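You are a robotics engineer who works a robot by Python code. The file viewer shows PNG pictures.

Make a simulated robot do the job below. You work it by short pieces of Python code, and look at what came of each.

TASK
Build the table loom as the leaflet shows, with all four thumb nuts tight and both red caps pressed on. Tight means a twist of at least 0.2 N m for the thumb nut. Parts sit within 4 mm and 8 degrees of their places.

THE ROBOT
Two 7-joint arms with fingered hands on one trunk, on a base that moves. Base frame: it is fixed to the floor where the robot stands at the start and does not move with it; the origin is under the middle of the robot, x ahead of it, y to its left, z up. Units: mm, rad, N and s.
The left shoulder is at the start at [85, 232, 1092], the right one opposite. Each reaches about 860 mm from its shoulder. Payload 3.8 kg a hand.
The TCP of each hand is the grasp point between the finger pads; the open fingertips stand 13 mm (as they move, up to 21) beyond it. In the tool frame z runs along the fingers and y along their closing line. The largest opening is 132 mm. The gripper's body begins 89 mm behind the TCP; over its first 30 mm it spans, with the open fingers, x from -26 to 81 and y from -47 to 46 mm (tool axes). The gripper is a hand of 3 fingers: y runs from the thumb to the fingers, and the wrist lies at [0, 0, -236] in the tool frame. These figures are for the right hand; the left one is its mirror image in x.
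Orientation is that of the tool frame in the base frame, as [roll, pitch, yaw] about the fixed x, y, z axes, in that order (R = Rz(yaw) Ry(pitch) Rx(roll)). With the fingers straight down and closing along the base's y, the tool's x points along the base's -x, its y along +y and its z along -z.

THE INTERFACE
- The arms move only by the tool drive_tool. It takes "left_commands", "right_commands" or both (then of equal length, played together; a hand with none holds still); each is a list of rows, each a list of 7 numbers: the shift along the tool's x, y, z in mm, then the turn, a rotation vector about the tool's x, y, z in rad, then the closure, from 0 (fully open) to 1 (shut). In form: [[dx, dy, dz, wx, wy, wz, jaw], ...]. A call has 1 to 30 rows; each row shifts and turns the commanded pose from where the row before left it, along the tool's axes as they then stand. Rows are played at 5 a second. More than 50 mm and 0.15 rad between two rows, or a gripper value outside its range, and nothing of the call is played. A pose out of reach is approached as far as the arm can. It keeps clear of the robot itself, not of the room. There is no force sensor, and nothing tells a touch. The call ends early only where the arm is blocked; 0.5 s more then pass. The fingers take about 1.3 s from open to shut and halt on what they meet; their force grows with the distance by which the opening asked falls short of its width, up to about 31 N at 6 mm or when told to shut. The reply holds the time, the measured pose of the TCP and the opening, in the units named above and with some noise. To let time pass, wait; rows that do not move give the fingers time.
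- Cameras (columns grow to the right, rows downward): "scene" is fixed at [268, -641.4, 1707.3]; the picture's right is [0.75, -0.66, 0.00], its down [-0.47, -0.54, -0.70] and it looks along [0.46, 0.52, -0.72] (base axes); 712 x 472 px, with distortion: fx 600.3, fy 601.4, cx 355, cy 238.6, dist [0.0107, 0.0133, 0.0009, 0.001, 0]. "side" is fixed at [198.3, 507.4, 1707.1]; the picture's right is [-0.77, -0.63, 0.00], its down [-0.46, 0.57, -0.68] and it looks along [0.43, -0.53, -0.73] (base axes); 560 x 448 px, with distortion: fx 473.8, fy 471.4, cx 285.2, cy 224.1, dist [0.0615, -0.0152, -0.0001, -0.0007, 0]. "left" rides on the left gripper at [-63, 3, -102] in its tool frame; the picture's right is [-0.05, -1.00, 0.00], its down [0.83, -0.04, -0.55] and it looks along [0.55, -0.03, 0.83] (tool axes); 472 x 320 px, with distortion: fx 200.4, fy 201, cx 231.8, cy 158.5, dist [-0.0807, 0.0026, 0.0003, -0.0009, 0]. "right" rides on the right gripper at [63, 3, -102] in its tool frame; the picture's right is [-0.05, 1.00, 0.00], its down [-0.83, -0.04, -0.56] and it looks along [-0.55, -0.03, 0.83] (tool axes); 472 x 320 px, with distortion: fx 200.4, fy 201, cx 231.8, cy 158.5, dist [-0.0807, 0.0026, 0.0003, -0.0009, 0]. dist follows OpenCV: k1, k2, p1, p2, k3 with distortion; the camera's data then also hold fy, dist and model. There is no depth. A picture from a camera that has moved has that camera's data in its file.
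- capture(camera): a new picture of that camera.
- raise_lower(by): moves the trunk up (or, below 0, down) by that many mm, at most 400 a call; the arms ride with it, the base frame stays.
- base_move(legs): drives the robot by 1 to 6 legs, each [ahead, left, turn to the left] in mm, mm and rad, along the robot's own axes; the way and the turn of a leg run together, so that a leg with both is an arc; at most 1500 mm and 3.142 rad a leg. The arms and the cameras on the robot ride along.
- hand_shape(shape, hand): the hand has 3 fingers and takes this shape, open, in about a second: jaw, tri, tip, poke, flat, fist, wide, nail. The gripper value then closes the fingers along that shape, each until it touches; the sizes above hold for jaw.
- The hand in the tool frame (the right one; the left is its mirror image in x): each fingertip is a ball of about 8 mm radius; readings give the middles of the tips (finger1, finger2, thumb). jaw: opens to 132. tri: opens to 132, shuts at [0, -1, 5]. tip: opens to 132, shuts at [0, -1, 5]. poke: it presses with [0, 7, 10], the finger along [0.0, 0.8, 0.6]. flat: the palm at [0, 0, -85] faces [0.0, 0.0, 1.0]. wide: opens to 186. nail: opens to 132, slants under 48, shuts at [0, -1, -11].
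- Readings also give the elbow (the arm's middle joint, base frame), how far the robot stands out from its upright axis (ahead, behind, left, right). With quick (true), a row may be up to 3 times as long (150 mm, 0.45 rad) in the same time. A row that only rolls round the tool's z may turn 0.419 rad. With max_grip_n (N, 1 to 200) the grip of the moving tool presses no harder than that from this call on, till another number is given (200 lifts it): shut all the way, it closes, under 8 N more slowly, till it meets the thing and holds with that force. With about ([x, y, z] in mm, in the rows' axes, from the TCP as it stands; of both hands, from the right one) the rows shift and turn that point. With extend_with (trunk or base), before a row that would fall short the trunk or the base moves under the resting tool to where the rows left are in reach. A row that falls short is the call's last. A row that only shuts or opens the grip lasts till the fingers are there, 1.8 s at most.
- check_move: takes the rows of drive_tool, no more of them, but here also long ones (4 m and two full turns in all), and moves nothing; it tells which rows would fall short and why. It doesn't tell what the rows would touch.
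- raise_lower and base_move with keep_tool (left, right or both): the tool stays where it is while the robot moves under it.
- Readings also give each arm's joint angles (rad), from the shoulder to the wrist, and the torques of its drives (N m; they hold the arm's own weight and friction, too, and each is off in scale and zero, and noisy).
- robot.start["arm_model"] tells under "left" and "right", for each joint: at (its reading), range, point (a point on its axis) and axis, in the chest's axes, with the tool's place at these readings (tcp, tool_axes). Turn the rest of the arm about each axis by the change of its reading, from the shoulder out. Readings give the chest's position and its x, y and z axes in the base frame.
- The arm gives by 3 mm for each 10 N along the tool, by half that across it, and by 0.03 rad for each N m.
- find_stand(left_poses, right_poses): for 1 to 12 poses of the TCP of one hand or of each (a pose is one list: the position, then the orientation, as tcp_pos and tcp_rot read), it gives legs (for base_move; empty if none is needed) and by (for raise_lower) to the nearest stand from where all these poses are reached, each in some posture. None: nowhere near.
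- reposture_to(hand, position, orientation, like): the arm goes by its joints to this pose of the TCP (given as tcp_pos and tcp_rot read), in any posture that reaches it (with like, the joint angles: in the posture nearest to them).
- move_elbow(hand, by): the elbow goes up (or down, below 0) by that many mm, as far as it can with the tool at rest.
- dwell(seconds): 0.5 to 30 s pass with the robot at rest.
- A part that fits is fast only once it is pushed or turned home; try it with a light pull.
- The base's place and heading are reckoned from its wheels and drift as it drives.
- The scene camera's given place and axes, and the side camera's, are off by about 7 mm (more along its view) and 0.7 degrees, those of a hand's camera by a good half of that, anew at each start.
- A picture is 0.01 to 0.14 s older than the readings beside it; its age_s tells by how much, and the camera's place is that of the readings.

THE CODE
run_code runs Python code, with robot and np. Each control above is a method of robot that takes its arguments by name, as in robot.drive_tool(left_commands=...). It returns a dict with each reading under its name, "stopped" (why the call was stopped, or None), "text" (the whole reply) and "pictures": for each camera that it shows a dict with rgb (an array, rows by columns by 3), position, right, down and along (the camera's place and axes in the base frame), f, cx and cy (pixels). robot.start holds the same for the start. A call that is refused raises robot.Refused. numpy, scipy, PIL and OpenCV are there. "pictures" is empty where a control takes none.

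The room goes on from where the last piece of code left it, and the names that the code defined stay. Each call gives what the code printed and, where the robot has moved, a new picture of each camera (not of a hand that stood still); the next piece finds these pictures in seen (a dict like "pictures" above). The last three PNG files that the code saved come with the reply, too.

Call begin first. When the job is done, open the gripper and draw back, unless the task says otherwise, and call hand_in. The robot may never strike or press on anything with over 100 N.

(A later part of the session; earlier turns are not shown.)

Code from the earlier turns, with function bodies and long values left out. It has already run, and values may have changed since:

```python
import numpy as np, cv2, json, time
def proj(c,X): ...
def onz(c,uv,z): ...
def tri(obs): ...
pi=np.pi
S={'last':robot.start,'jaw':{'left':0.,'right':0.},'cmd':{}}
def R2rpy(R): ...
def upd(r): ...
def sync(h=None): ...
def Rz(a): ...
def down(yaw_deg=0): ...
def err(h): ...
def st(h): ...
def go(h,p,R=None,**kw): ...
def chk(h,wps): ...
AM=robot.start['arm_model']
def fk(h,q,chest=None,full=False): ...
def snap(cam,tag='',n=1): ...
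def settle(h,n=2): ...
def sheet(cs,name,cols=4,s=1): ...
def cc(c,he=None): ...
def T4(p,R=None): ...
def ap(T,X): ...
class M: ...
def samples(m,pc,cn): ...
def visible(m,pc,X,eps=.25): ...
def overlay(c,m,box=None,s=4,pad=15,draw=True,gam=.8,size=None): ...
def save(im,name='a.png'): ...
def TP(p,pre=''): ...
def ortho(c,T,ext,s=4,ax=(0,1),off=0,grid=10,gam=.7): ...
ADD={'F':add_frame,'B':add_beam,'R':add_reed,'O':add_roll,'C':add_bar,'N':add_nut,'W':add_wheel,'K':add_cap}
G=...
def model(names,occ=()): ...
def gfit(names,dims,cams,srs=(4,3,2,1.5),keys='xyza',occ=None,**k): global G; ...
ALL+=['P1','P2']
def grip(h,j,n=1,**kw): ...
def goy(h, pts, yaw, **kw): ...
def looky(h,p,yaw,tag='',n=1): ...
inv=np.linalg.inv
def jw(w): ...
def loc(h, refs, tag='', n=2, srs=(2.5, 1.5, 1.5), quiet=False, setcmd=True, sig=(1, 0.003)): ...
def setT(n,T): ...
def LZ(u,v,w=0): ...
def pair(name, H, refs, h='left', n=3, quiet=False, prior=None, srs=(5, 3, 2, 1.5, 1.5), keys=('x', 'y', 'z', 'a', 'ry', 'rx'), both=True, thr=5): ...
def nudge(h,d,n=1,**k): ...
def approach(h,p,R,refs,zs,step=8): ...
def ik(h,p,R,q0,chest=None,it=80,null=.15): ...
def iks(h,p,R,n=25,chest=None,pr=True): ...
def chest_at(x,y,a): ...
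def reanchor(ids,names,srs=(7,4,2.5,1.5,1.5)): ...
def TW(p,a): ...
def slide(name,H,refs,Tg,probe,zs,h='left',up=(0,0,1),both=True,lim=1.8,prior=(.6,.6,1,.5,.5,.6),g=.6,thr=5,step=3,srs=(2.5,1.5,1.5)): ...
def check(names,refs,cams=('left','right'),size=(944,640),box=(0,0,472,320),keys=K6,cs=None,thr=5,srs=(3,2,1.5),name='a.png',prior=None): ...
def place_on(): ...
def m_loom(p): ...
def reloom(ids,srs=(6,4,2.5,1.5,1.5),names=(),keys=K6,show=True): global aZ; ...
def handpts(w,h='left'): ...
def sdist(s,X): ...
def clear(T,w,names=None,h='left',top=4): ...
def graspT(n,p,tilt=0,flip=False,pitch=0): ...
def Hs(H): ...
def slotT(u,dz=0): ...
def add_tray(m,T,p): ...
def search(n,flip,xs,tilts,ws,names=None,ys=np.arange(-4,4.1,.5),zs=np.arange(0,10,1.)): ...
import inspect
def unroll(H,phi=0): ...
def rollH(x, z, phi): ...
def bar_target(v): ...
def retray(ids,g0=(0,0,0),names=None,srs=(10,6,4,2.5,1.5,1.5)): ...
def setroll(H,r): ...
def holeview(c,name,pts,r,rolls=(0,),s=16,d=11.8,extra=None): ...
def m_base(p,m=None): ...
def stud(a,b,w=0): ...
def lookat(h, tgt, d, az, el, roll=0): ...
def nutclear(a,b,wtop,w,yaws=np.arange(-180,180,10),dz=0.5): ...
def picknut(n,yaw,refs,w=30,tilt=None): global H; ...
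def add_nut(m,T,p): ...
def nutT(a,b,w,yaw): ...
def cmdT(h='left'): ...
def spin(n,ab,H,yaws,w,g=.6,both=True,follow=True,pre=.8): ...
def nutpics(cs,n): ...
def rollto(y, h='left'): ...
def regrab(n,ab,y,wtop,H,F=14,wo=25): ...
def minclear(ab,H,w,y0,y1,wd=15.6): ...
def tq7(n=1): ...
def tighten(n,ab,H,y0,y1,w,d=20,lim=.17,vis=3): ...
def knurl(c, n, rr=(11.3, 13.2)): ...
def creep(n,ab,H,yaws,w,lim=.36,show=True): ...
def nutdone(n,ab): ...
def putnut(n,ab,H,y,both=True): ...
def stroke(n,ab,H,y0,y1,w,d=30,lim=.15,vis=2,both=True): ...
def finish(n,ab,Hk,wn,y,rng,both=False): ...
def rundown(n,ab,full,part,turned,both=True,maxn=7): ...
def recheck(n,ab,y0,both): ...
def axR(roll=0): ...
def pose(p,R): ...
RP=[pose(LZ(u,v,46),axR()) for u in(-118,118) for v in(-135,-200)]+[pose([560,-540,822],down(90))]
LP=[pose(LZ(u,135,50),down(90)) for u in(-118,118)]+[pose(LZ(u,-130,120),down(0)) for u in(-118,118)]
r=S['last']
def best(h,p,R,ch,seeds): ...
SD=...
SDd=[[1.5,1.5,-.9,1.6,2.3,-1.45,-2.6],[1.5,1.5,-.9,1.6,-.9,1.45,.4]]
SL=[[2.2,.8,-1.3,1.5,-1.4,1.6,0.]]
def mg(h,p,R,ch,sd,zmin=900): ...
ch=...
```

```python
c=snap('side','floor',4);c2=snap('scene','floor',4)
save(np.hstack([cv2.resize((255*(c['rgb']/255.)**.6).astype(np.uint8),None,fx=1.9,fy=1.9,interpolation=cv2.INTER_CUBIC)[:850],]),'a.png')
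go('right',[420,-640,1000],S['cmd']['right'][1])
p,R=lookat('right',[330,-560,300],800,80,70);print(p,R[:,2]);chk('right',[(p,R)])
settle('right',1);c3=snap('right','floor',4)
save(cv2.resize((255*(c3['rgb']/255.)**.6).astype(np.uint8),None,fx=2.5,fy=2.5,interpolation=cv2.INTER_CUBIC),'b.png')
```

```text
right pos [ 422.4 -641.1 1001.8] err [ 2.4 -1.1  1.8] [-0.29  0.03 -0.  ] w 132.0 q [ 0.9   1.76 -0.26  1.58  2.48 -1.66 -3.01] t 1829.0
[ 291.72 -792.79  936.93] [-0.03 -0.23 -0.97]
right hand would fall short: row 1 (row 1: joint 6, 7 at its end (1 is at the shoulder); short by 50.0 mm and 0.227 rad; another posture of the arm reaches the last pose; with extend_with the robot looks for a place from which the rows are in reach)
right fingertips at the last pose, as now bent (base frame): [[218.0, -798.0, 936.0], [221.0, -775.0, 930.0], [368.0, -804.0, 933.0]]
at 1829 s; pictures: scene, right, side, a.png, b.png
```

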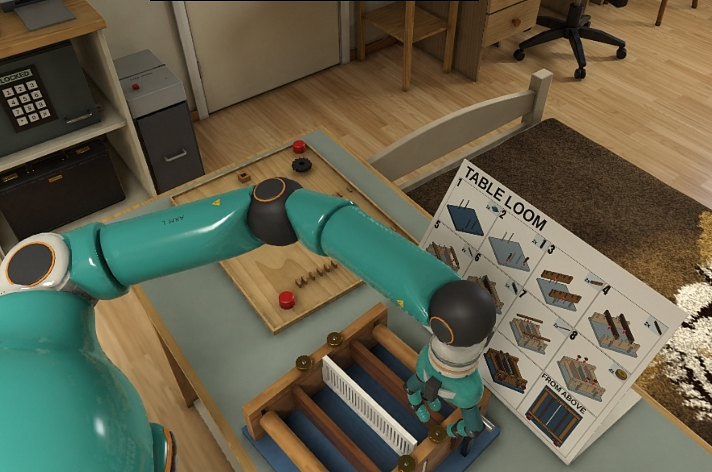

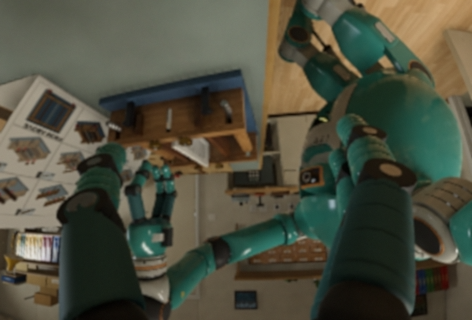

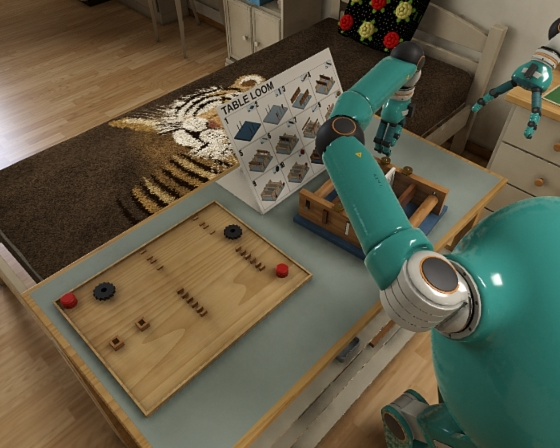

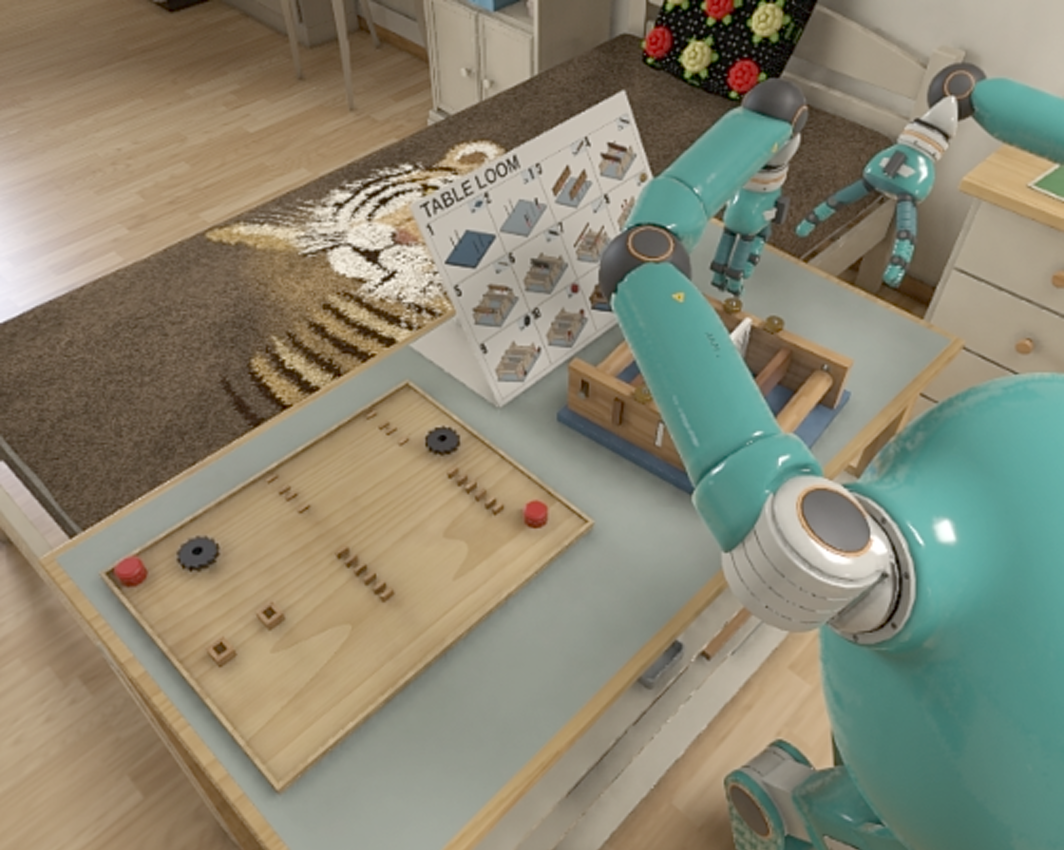

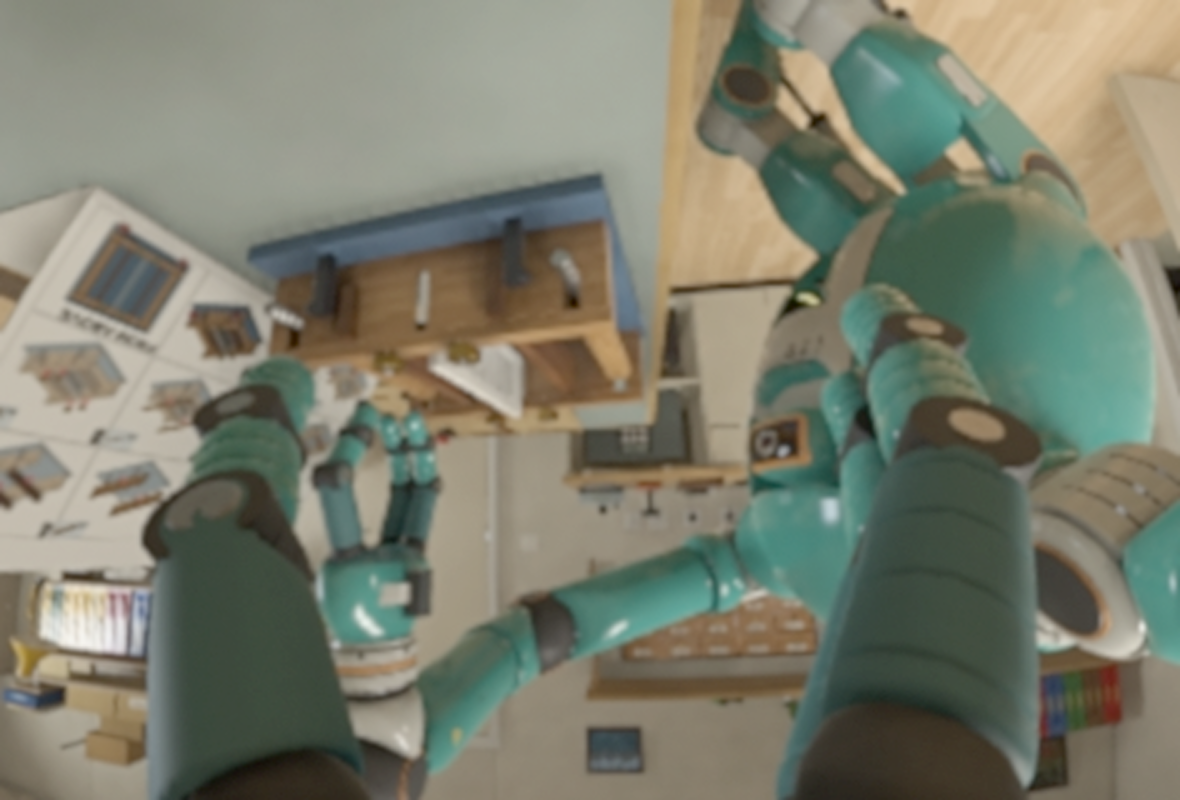

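```python
cs_=cc(c)
for z in(700,800,900,1000): print(z,onz(cs_,np.array([960,182])/1.9,z),onz(cs_,np.array([1064,225])/1.9,z))
print('table corner',onz(cs_,np.array([962,345])/1.9,803),onz(cs_,np.array([722,222])/1.9,803),onz(cs_,np.array([42,560])/1.9,803))
c4=snap('left','floor',3)
save(cv2.resize((255*(c4['rgb']/255.)**.6).astype(np.uint8),None,fx=3,fy=3,interpolation=cv2.INTER_CUBIC),'a.png')
```

```text
700 [[  566.43 -1271.18   700.  ]] [[  357.72 -1245.08   700.  ]]
800 [[  529.88 -1094.57   800.  ]] [[  341.89 -1071.07   800.  ]]
900 [[ 493.33 -917.97  900.  ]] [[ 326.06 -897.05  900.  ]]
1000 [[ 456.77 -741.36 1000.  ]] [[ 310.23 -723.04 1000.  ]]
table corner [[ 353.34 -665.43  803.  ]] [[ 795.89 -717.76  803.  ]] [[1051.56  398.5   803.  ]]
at 1829 s; pictures: a.png
```

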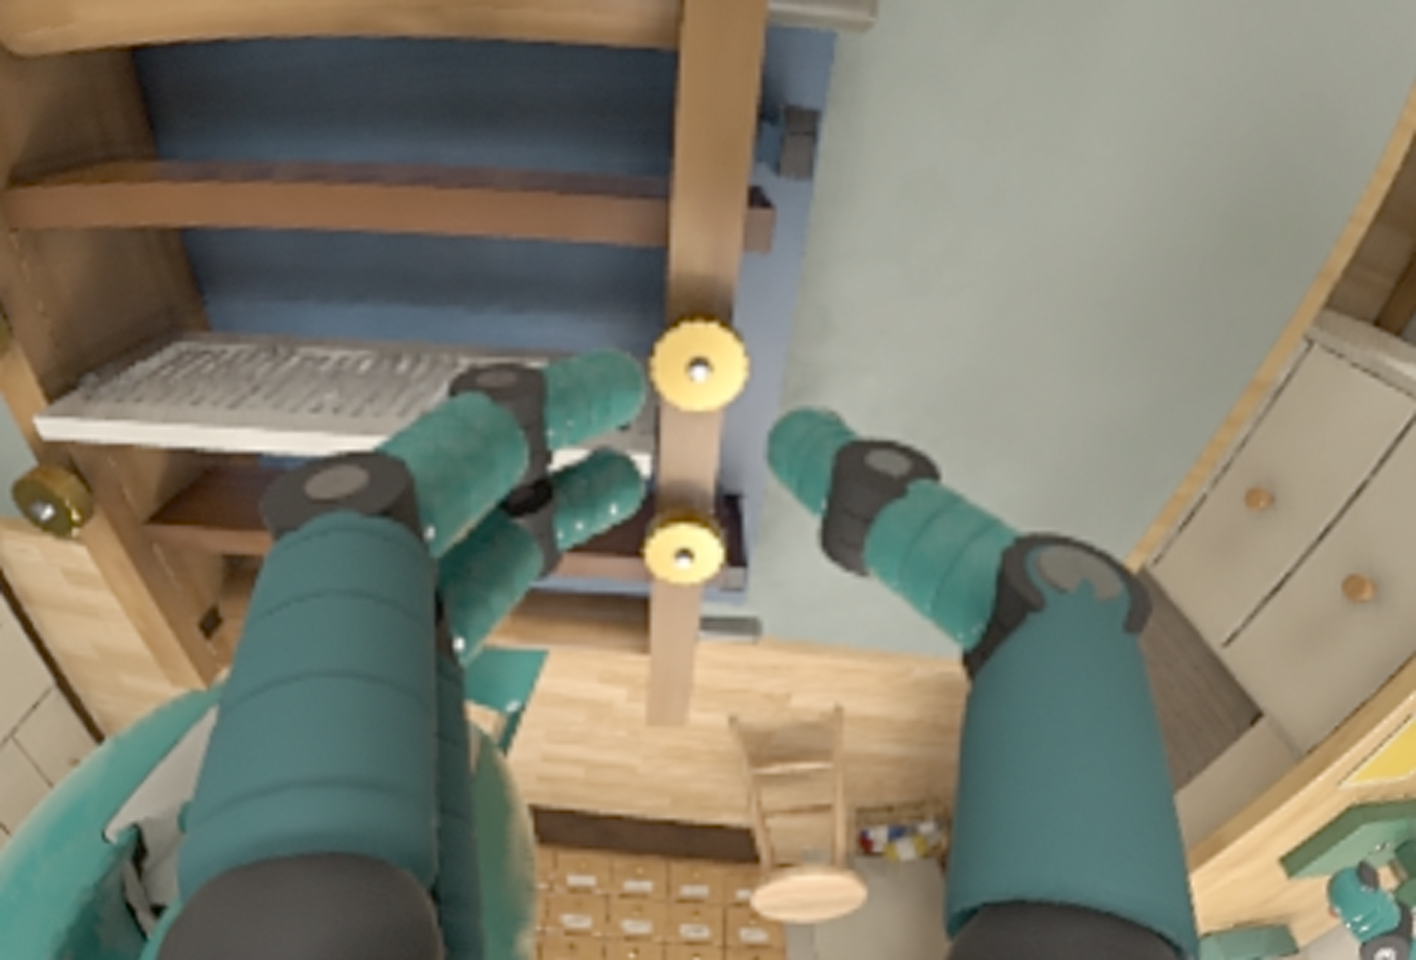

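```python
for a,b in(((1025,346),(1258,497)),((1058,280),(1358,587))):
    print(tri([(cs_,np.array(a)/1.9),(cc(c4),np.array(b)/3.)]))
ch=chest_at(160,45,-.7)
print([mg('left',np.array(p),down(y),ch,[[1.6,1.5,-1.3,1.,-1.2,1.4,0]]) for p,y in(([949,338,828],60),([908,275,825],60),([660,90,825],60),([730,90,825],60))])
goy('left',[[640,-300,1000],[700,0,1000]],30,jaw=jw(60))
def baseto(x,y,a):
    b=np.array(S['last']['robot x, y, heading']);d=Rz(-b[2])[:2,:2]@(np.array([x,y])-b[:2])
    r=upd(robot.base_move(legs=[[float(d[0]),float(d[1]),0.],[0.,0.,float(a-b[2])]]));sync();S['stand']+=1
    print(r['stopped'],r['robot x, y, heading'],[l for l in r['text'].split('\n') if not l.startswith(('clock','left_','right_','trunk','robot x','stands out','chest ')) and 'joints allow' not in l]);st('left');st('right')
baseto(160,45,-.7)
```

```text
(array([  314.75, -1206.31,   451.73]), [[0.8, -1.3], [-1.4, -0.8]])
(array([  318.98, -1190.02,   631.55]), [[0.8, -2.0], [-2.4, -1.0]])
[np.float64(0.66), np.float64(0.71), np.float64(0.15), np.float64(0.41)]
left pos [702.7   0.1 998.2] err [ 2.7  0.1 -1.8] [-0.06  0.03 -0.63] w 59.6 q [ 1.94  1.63 -1.12  1.85 -1.26  1.77  0.02] t 1832.3
None [165.3, 50.7, -0.696] []
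left pos [738.7  11.6 998.2] err [0. 0. 0.] [0. 0. 0.] w 59.6 q [ 1.94  1.63 -1.12  1.85 -1.26  1.77  0.03] t 1835.9
right pos [ 257.7 -498.8 1002.2] err [0. 0. 0.] [0. 0. 0.] w 132.0 q [ 0.91  1.76 -0.26  1.58  2.47 -1.67 -3.01] t 1835.9
at 1836 s; pictures: scene, right, left, side
```

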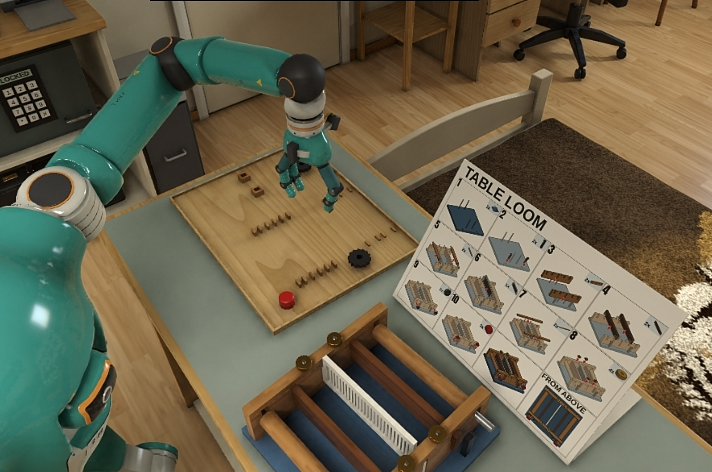

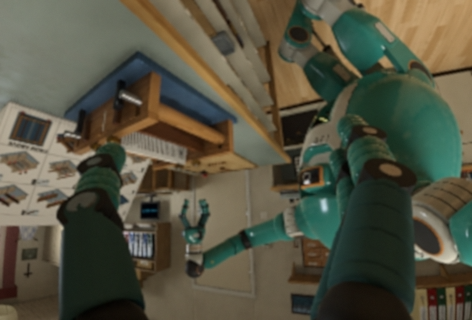

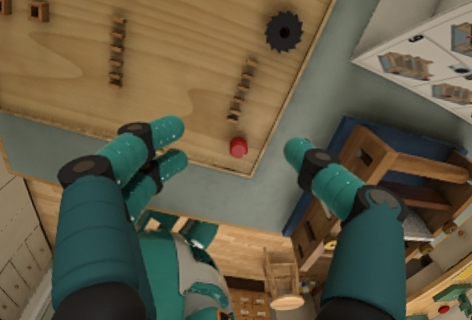

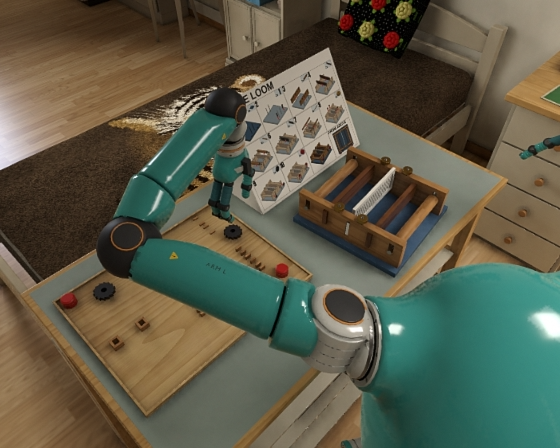

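```python
grip('left',0,1)
ids=[looky('left',[760,60,950],10,'re',2),looky('left',[880,250,910],20,'re',2),looky('left',[900,290,890],70,'re',2),looky('left',[905,285,880],-30,'re',2)]
cs=reanchor(ids,['T0','W1','W2','K1','K2'],srs=(9,6,4,2.5,1.5,1.5));aZ=G['Z0a']
cs=gfit(['W1','K1'],['kR','kh'],cs[1:],keys='xyz',srs=(3,2,1.5))
for n in('W1','K1'):
    E=inv(TP(G,'T0'))@TP(G,n);print(n,G['ta']-G['tt']-abs(E[0,3]),G['tb']-G['tt']-abs(E[1,3]))
sheet([overlay(c,model(['T0','W1','W2','K1','K2'])(G),box=(0,0,472,320),size=(944,640)) for c in cs],'a.png',2)
```

```text
gx=-1.36(0.31) gy=2.79(0.31) ga=-0.02(0.04) | med 0.31 [261, 317, 463, 232]
[[-0.2, -0.0, -0.0], [0.3, 0.0, -0.6], [-0.5, 0.4, 0.2], [0.4, -0.4, -0.3]]
W1x=907.58(0.40) W1y=276.53(0.38) W1z=823.26(0.96) K1x=948.96(0.37) K1y=339.70(0.44) K1z=826.54(1.05) kR=15.02(0.11) kh=20.71(0.94) | med 0.52 [72, 112, 110]
W1 88.33899719611463 57.95197688061123
K1 21.48571536878734 22.837899122863263
at 1846 s; pictures: scene, left, side, a.png
```

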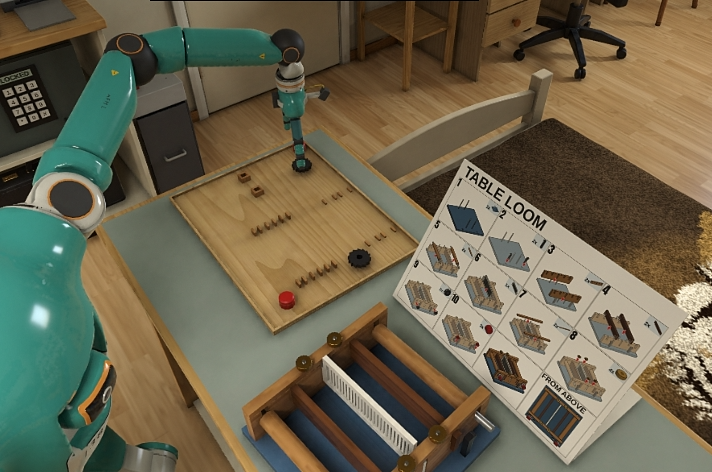

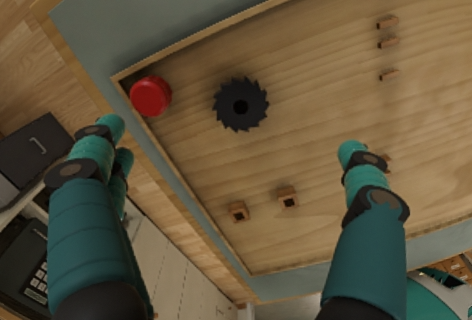

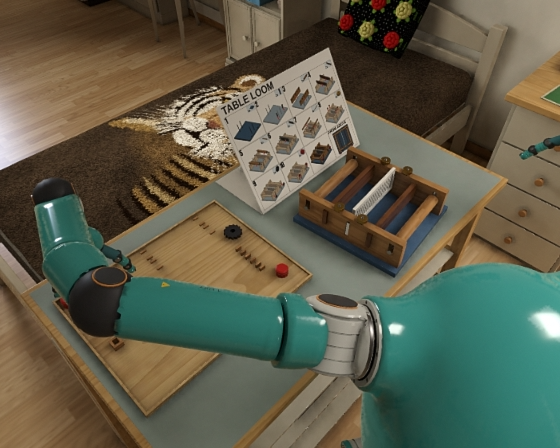

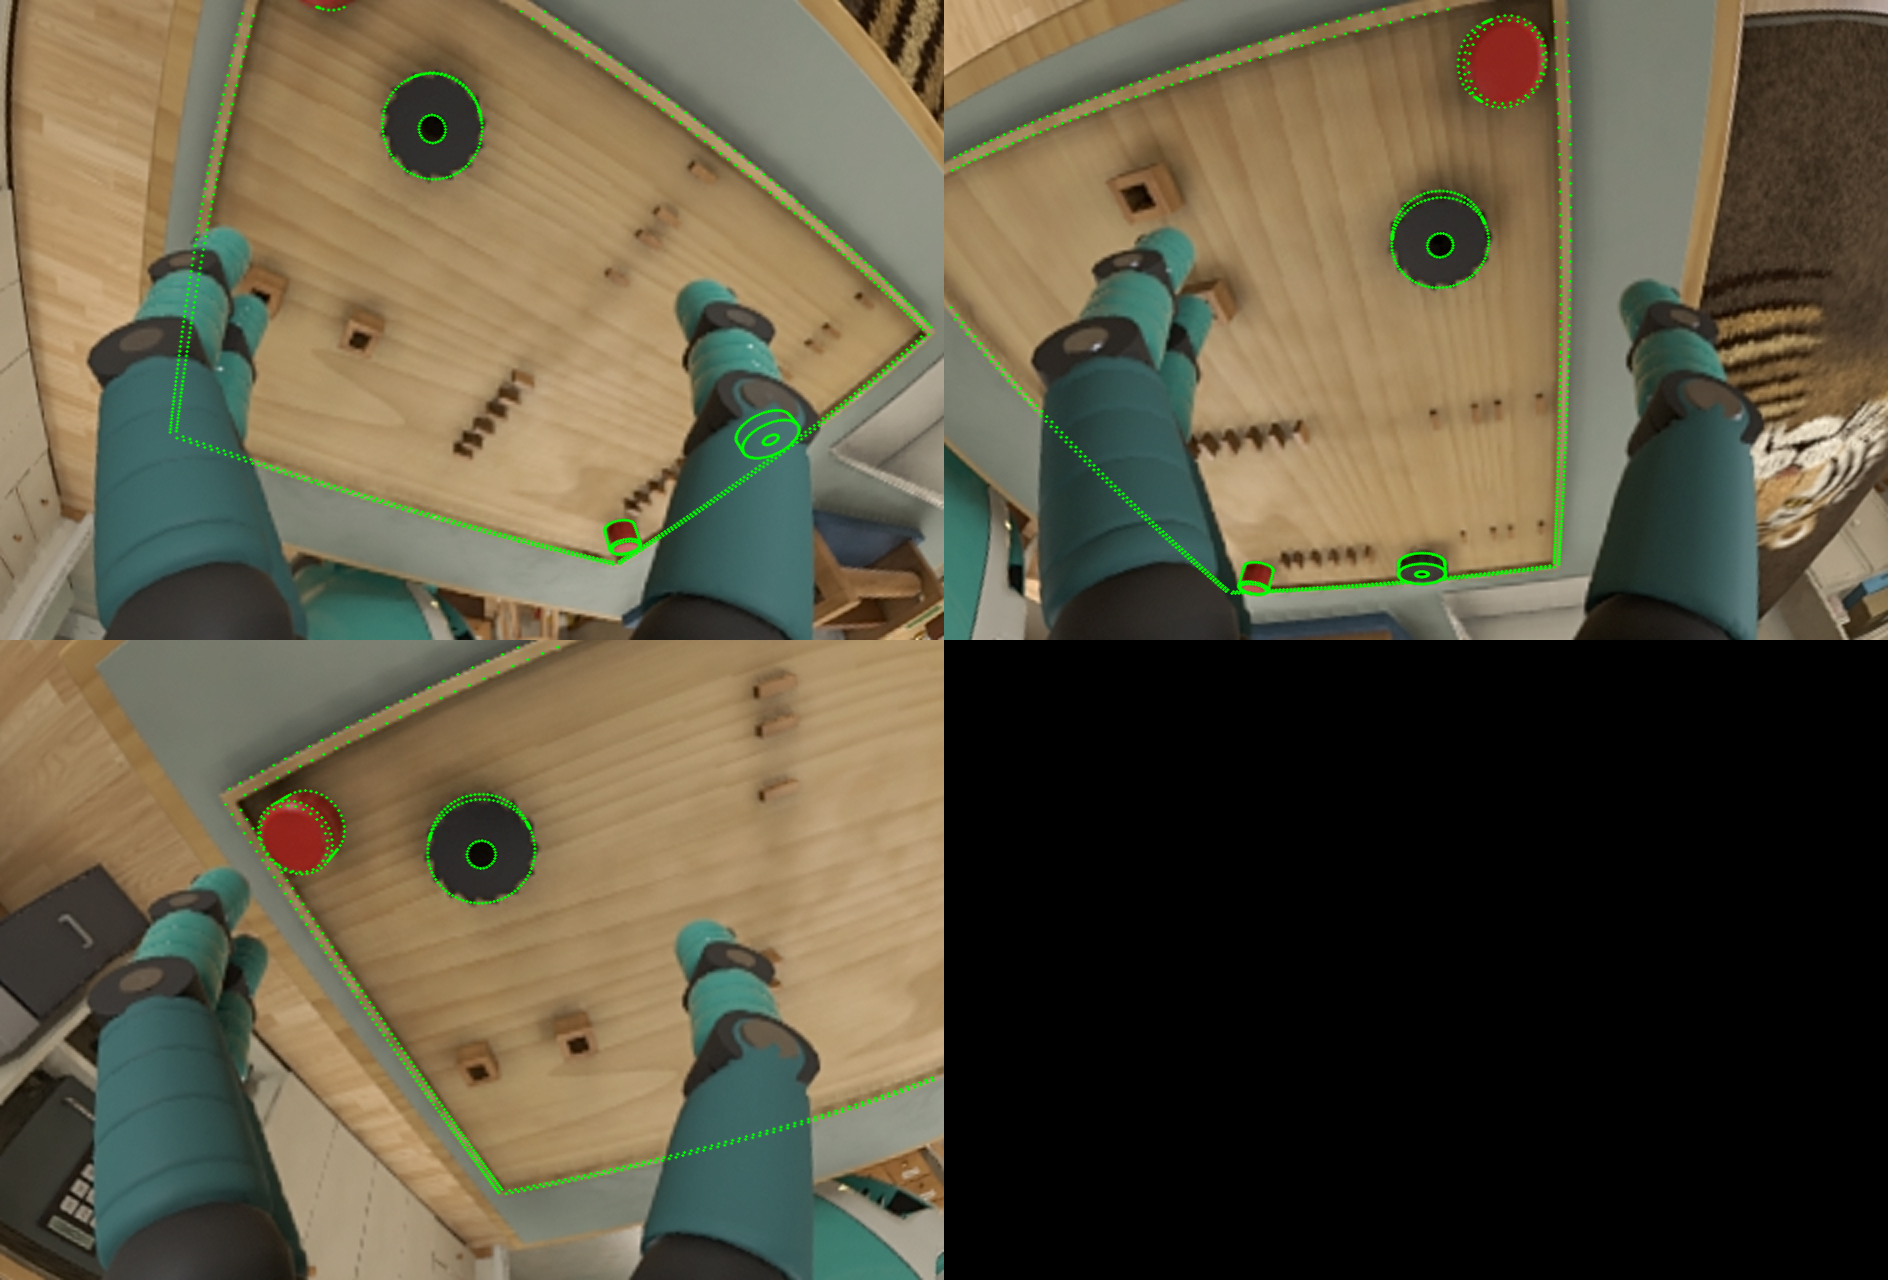

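```python
G['W1z']=825.;G['K1z']=827.5;G['kh']=20.2
cs=gfit(['W1','K1'],[],cs,keys='xy',srs=(2,1.5))
Tw_=TW(TP(G,'W1')[:3,3],0)
save(np.hstack([ortho(c,Tw_,(-30,30,-30,30),s=10,grid=5,gam=.45) for c in cs]),'a.png')
```

```text
W1x=907.86(0.37) W1y=276.68(0.37) K1x=948.87(0.37) K1y=339.51(0.38) | med 0.5 [69, 114, 108]
at 1846 s; pictures: a.png
```

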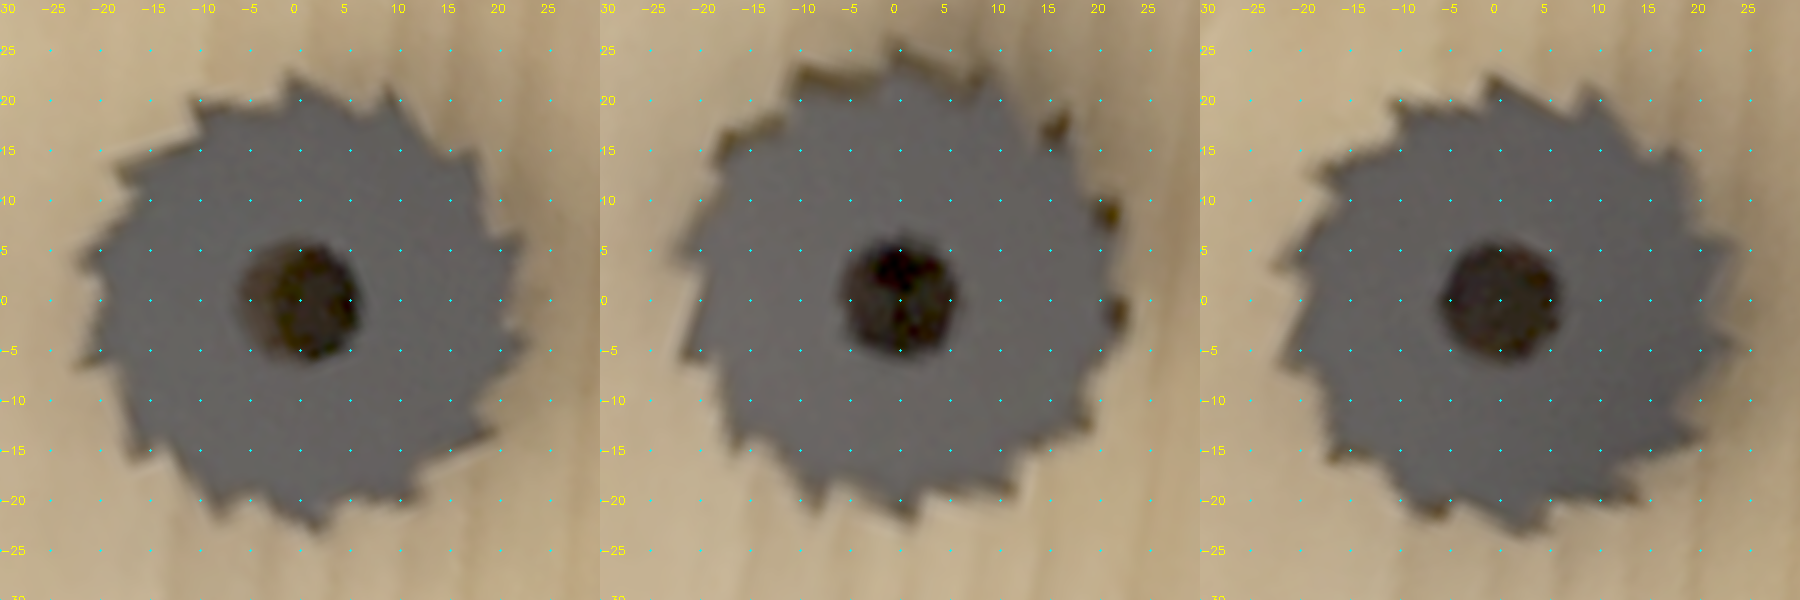

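```python
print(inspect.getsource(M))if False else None
G.update(wt=23.,w0r=19.3,wd=2.,whr=10.,wH=17.7)
def add_wheel(m,T,p):
    P_=[]
    for k in range(14):
        a=2*pi*k/14;b=a+np.radians(p['wd']);P_+=[(p['wt']*np.cos(a),p['wt']*np.sin(a)),(p['w0r']*np.cos(b),p['w0r']*np.sin(b))]
    for z in(0,-p['wh']): m.poly(T,[(x,y,z) for x,y in P_],n=2)
    m.circ(T,(0,0,0),(0,0,1),p['wr'],16,w=2)
    m.s.append(('cyl',ap(T,[0,0,-p['wh']]),ap(T,[0,0,0]),p['w0r']-.3));m.s.append(('cyl',ap(T,[0,0,-p['wH']]),ap(T,[0,0,-p['wh']]),p['whr']))
ADD['W']=add_wheel;G['W1a']=92.
cs=gfit(['W1'],['wt','w0r','wd','wr','wh'],cs,keys='xya',srs=(2,1.5,1.5),prior={'wh':.5,'wd':3})
def findteeth(n,cams):
    # try each tooth phase, keep the best
    out=[]
    for a in np.arange(0,25.7,2.5):
        G[n+'a']=a;m=model([n])(G);sc=0
        for c in cams:
            p=np.array(c['position']);X,Tn,W=samples(m,p,[4]*len(m.e));ok=visible(m,p,X);uv=proj(c,X[ok]).astype(np.float32)
            g=cv2.GaussianBlur(c['rgb'].mean(2).astype(np.float32),(0,0),.6);gm=np.hypot(cv2.Sobel(g,-1,1,0),cv2.Sobel(g,-1,0,1))
            sc+=cv2.remap(gm,uv[None,:,0],uv[None,:,1],cv2.INTER_LINEAR).mean()
        out.append((sc,a))
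    G[n+'a']=max(out)[1];return max(out)[1]
sheet([overlay(c,model(['W1'])(G),size=(600,600),gam=.5,pad=8) for c in cs],'a.png',3)
```

```text
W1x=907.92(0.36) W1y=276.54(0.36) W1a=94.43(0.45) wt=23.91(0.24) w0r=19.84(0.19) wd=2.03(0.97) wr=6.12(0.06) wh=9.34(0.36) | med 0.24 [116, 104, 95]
at 1846 s; pictures: a.png
```

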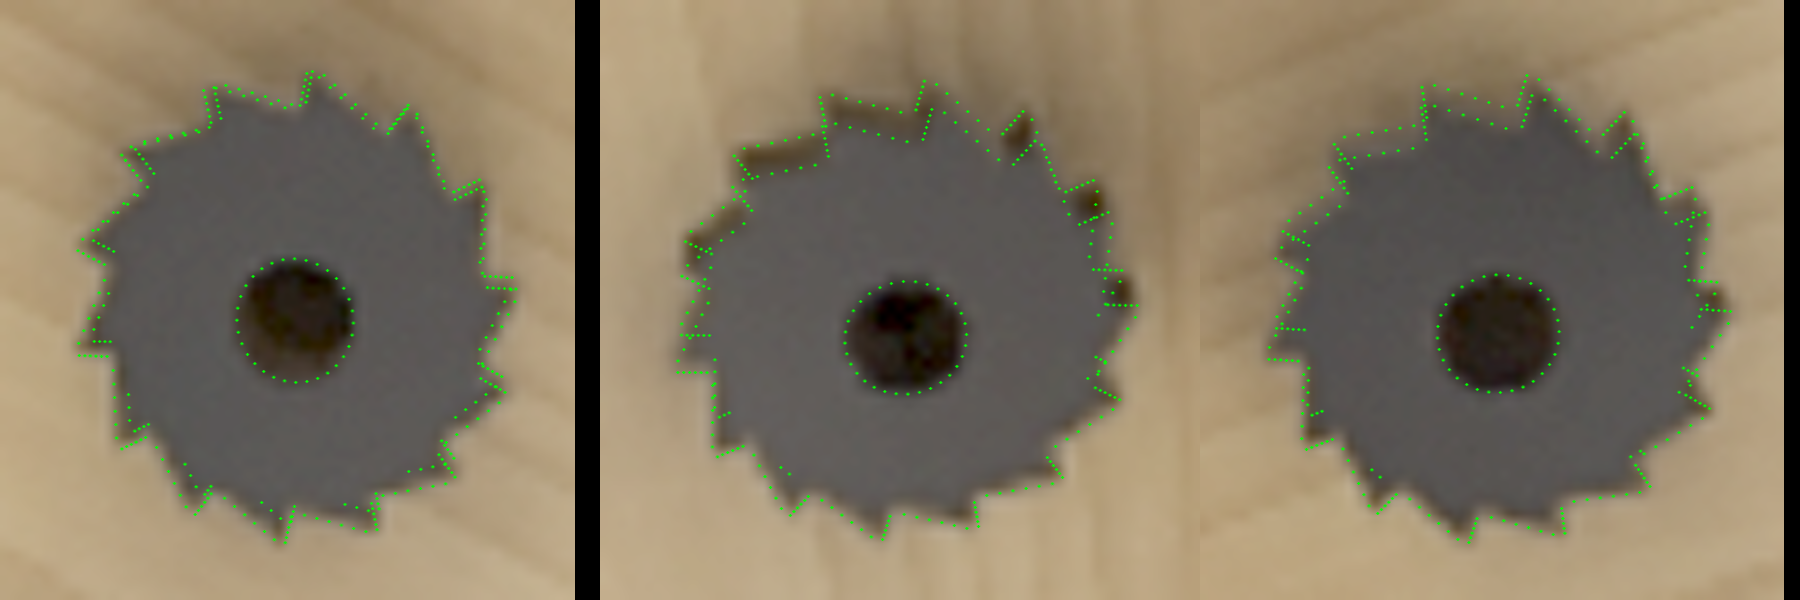

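```python
def pickL(n,yaw,w,dz,refs,F=10,dy=-1.0):
    Tt=TW(TP(G,n)[:3,3],yaw)@T4([0,dy,dz],down(0));print(clear(Tt,w))
    goy('left',[Tt[:3,3]+[0,0,50]],yaw,jaw=jw(w),quiet=True)
    settle('left',1);loc('left',refs+[n],srs=(4,2.5,1.5,1.5),quiet=True)
    c,T=approach('left',Tt[:3,3],Tt[:3,:3],refs+[n],[25,12,4],step=8)
    go('left',Tt[:3,3],Tt[:3,:3],step=3,quiet=True);settle('left',1)
    c0,T=loc('left',refs+[n],setcmd=False,quiet=True);H=inv(T)@TP(G,n);print('before',H[:3,3])
    grip('left',1,1,max_grip_n=5);grip('left',1,1,max_grip_n=F);print(S['last']['left_gripper_width'],S['last']['left_fingertips'])
    ALL.remove(n)
    nudge('left',[0,0,24],4);settle('left',1)
    cs,T,H2=pair(n,H,refs,both=False,prior=(1.5,1.5,.6,5 if n[0]=='W' else .01,2,2),quiet=True);print('held',H2[:3,3],G[n+'ry'],G[n+'rx'])
    return H2,overlay(cs[0],model([n]+refs)(G),box=(140,70,330,230),size=(760,640),gam=.6)
def placeL(n,H,xy,ztop,yaw,w,refs):
    Rt=down(yaw);p=np.array([*xy,ztop])-Rt@H[:3,3]
    goy('left',[p+[0,0,30]],yaw,quiet=True);settle('left',1)
    if refs: loc('left',refs,srs=(4,2.5,1.5,1.5),quiet=True)
    go('left',p+[0,0,5],Rt,step=8,quiet=True);settle('left',1)
    if refs: loc('left',refs,quiet=True)
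    t0=S['last']['left_joint torques'][0]
    go('left',p+[0,0,-.7],Rt,step=2,quiet=True);settle('left',1);print('tq',t0,S['last']['left_joint torques'][0],err('left')[0])
    Tn=T4(p,Rt)@H;a=np.degrees(np.arctan2(Tn[1,0],Tn[0,0]));setT(n,TW([*xy,ztop],a))
    grip('left',jw(w),1,max_grip_n=6);nudge('left',[0,0,40],4);settle('left',1)
    cs=check([n],refs,cs=[{**cc(snap('left','',2)),'sig':(1,.002)}],keys=('x','y','a') if n[0]=='W' else('x','y'),srs=(4,2.5,1.5));ALL.append(n);print(n,TP(G,n)[:3,3])
    return overlay(cs[0],model([n]+refs)(G),box=(140,40,330,200),size=(760,640),gam=.6)
G['W2a']=0.
H,im1=pickL('W1',57,58,0,['T0','K1'])
nudge('left',[0,0,25],2);goy('left',[[830,180,875]],20,quiet=True)
im2=placeL('W1',H,(745,85),825,-5,58,['T0','K2'])
sheet([im1,im2],'a.png',2)
```

```text
[(4.7, 'floor', ''), (10.4, 'W1', 'finger'), (10.5, 'W1', 'thumb'), (15.7, 'T0', 'thumb')]
25 off [-0.74 -0.47 -1.05] [ 0.17 -0.09 -0.39]
12 off [ 0.71 -0.78 -0.18] [-0.26  0.18  0.07]
4 off [-0.63  0.4   0.75] [-0.18  0.46  0.17]
before [ 0.16  0.27 -0.35]
38.3 [[-12.0, 27.9, 4.9], [12.1, 28.0, 5.1], [0.3, -27.2, 4.2]]
held [ 0.02  1.72 -1.1 ] -0.366920924150566 -1.2136124328778968
tq 7.26 8.08 [ 0.23 -0.49  1.8 ]
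W1 on base [176.54 393.91   6.  ] [30.78  0.    0.  ]
W1 [744.93  86.03 825.  ]
at 1866 s; pictures: scene, left, side, a.png
```

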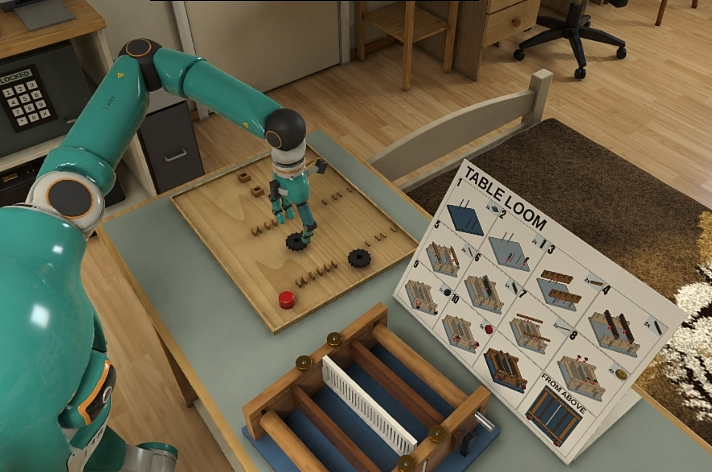

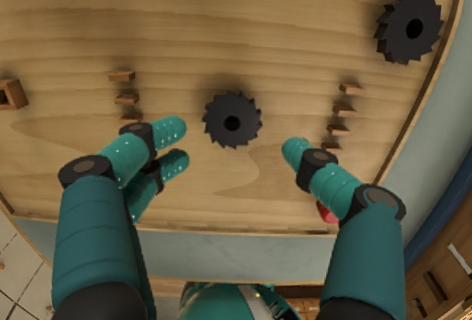

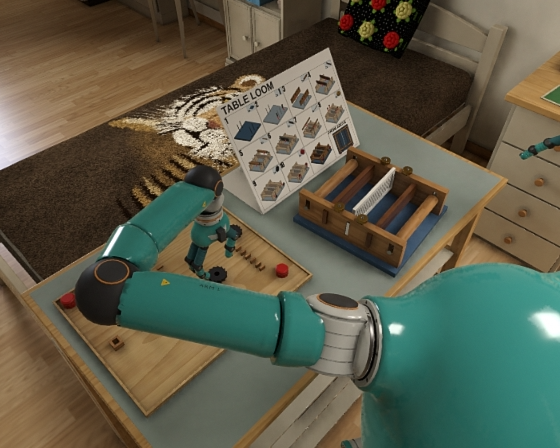

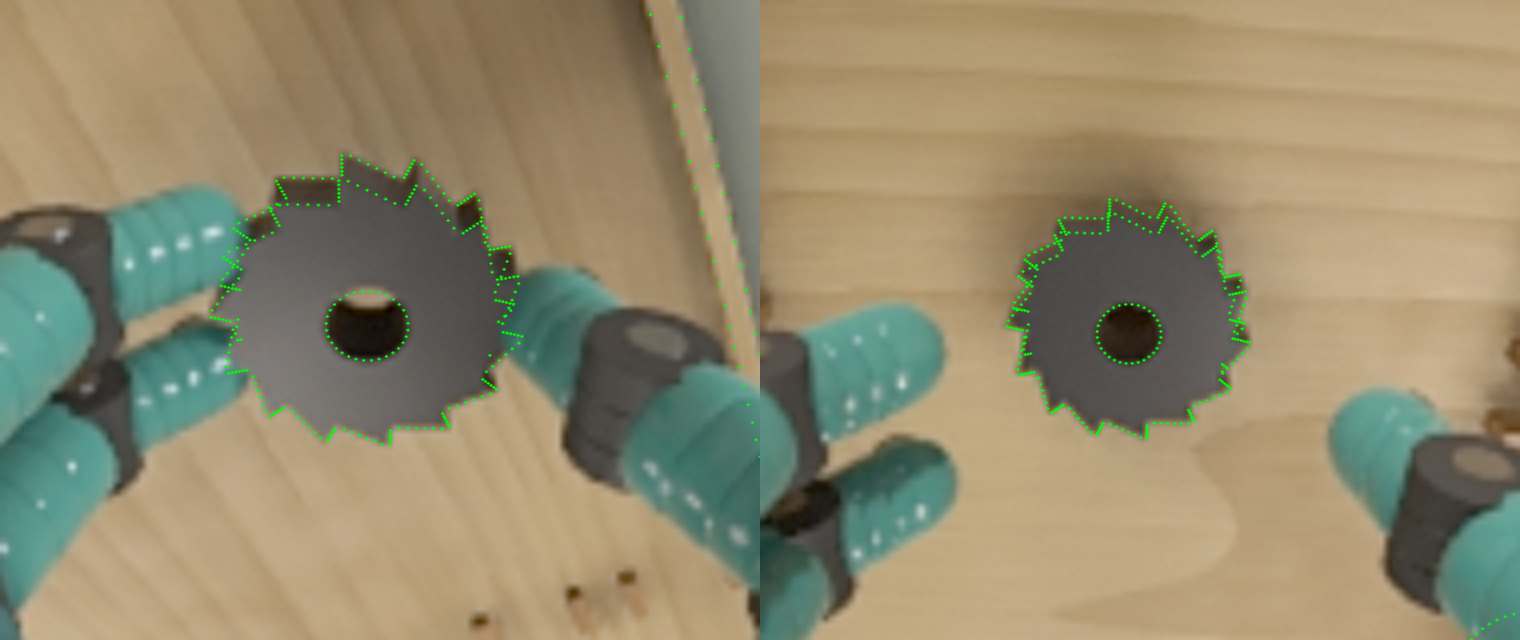

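```python
import inspect
c1=snap('scene');c2=snap('side');c3=snap('left')
sheet([c1['rgb'],cv2.resize(c3['rgb'],(712,472))],'a.png',2)
```

```text
at 1866 s; pictures: a.png
```

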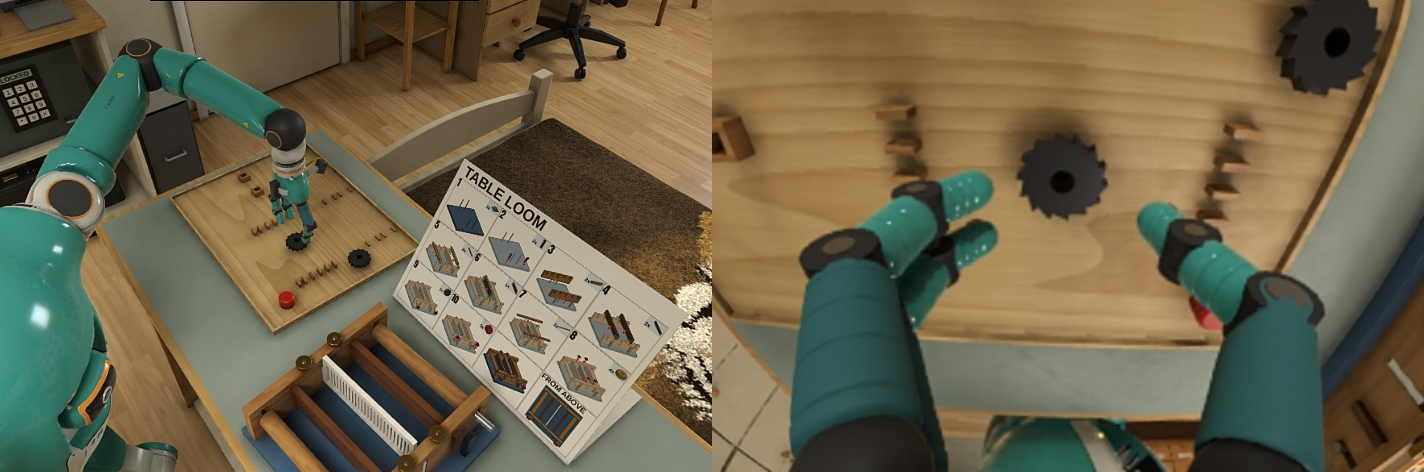

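```python
for yaw in range(-90,91,15):
    Tt=TW(TP(G,'K1')[:3,3],yaw)@T4([0,-1,0],down(0));print(yaw,clear(Tt,40,names=['T0','K1']))
```

```text
-90 [(2.4, 'T0', 'finger'), (6.0, 'K1', 'thumb'), (6.5, 'K1', 'finger'), (7.2, 'floor', '')]
-75 [(2.5, 'T0', 'finger'), (6.0, 'K1', 'thumb'), (6.5, 'K1', 'finger'), (7.2, 'floor', '')]
-60 [(2.4, 'T0', 'finger'), (6.0, 'K1', 'thumb'), (6.5, 'K1', 'finger'), (7.2, 'floor', '')]
-45 [(2.4, 'T0', 'finger'), (6.0, 'K1', 'thumb'), (6.5, 'K1', 'finger'), (7.2, 'floor', '')]
-30 [(2.5, 'T0', 'finger'), (6.0, 'K1', 'thumb'), (6.5, 'K1', 'finger'), (7.2, 'floor', '')]
-15 [(2.4, 'T0', 'finger'), (6.0, 'K1', 'thumb'), (6.5, 'K1', 'finger'), (7.2, 'floor', '')]
0 [(2.4, 'T0', 'finger'), (6.0, 'K1', 'thumb'), (6.5, 'K1', 'finger'), (7.2, 'floor', '')]
15 [(2.4, 'T0', 'finger'), (6.0, 'K1', 'thumb'), (6.5, 'K1', 'finger'), (7.2, 'floor', '')]
30 [(2.7, 'T0', 'finger'), (3.7, 'T0', 'thumb'), (6.0, 'K1', 'thumb'), (6.5, 'K1', 'finger')]
45 [(2.4, 'T0', 'finger'), (2.4, 'T0', 'thumb'), (6.0, 'K1', 'thumb'), (6.5, 'K1', 'finger')]
60 [(2.4, 'T0', 'finger'), (2.4, 'T0', 'thumb'), (6.0, 'K1', 'thumb'), (6.5, 'K1', 'finger')]
75 [(2.6, 'T0', 'thumb'), (3.7, 'T0', 'finger'), (6.0, 'K1', 'thumb'), (6.5, 'K1', 'finger')]
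90 [(2.6, 'T0', 'thumb'), (6.0, 'K1', 'thumb'), (6.5, 'K1', 'finger'), (7.2, 'floor', '')]
at 1866 s; pictures: none, as the robot has not moved
```

```python
q0=S['last']['left_joint angles'];print(q0)
for yaw in range(-90,91,15):
    o=[ik('left',np.array([948.9,339.5,z]),down(yaw),q0) for z in(827,880)]
    print(yaw,[(x[1],round(x[2],2)) for x in o],o[0][0].round(2))
chk('left',[([948.9,339.5,880],down(-5)),([948.9,339.5,827],down(-5))]);
```

```text
[1.405, 1.833, -1.005, 2.026, -1.388, 1.393, -0.363]
-90 [(True, np.float64(0.0)), (False, np.float64(0.0))] [ 1.06  1.69 -0.88  0.81 -1.26  1.43 -3.  ]
-75 [(True, np.float64(0.24)), (True, np.float64(0.24))] [ 1.2   1.71 -1.11  0.81 -1.18  1.38 -2.76]
-60 [(True, np.float64(0.5)), (True, np.float64(0.5))] [ 1.26  1.72 -1.2   0.82 -1.15  1.37 -2.51]
-45 [(True, np.float64(0.64)), (True, np.float64(0.51))] [ 1.28  1.72 -1.23  0.82 -1.14  1.37 -2.25]
-30 [(True, np.float64(0.64)), (True, np.float64(0.51))] [ 1.29  1.72 -1.24  0.82 -1.13  1.36 -1.99]
-15 [(True, np.float64(0.64)), (True, np.float64(0.51))] [ 1.29  1.72 -1.24  0.82 -1.13  1.36 -1.72]
0 [(True, np.float64(0.64)), (True, np.float64(0.51))] [ 1.29  1.72 -1.24  0.82 -1.13  1.36 -1.46]
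15 [(True, np.float64(0.64)), (True, np.float64(0.51))] [ 1.29  1.72 -1.24  0.82 -1.13  1.36 -1.2 ]
30 [(True, np.float64(0.64)), (True, np.float64(0.51))] [ 1.28  1.72 -1.22  0.82 -1.14  1.37 -0.94]
45 [(True, np.float64(0.64)), (True, np.float64(0.51))] [ 1.27  1.72 -1.22  0.82 -1.14  1.37 -0.68]
60 [(True, np.float64(0.64)), (True, np.float64(0.51))] [ 1.27  1.72 -1.22  0.82 -1.14  1.37 -0.41]
75 [(True, np.float64(0.64)), (True, np.float64(0.51))] [ 1.27  1.72 -1.21  0.82 -1.14  1.37 -0.15]
90 [(True, np.float64(0.64)), (True, np.float64(0.51))] [ 1.27  1.72 -1.21  0.81 -1.14  1.37  0.11]
every row is in reach
left fingertips at the last pose, as now bent (base frame): [[964.0, 376.0, 823.0], [940.0, 378.0, 823.0], [946.0, 302.0, 824.0]]
at 1866 s; pictures: scene, side
```

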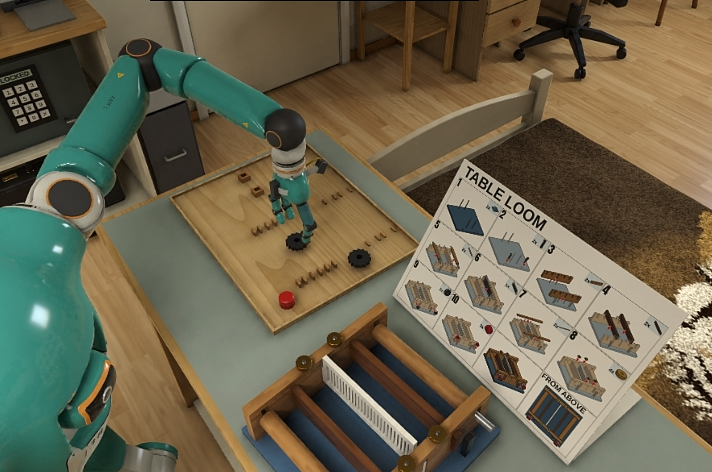

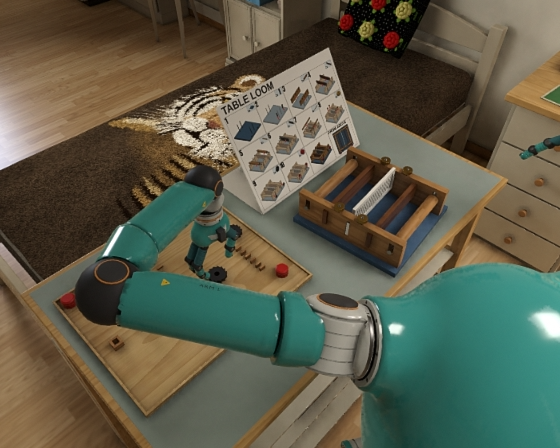

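```python
goy('left',[[760,100,890],[948.9,339.5,885]],-5,jaw=jw(42),quiet=True);settle('left',1)
c,T=loc('left',['T0','K1'],srs=(5,3,2,1.5),setcmd=False)
cs=check(['K1'],['T0'],cs=[{**cc(snap('left','',3)),'sig':(2,.003)}],keys=('x','y'),srs=(4,2.5,1.5))
print(TP(G,'K1')[:3,3])
```

```text
| med 0.4 [249]
vis [948.92 340.05 885.39] -cmd [0.02 0.55 0.39] [ 0.31  0.24 -0.  ] -meas [0.12 0.35 0.89]
K1 on base [386.37 643.06   8.5 ] [-2.07  0.    0.  ]
[949.34 339.65 827.5 ]
at 1868 s; pictures: scene, left, side, a.png
```

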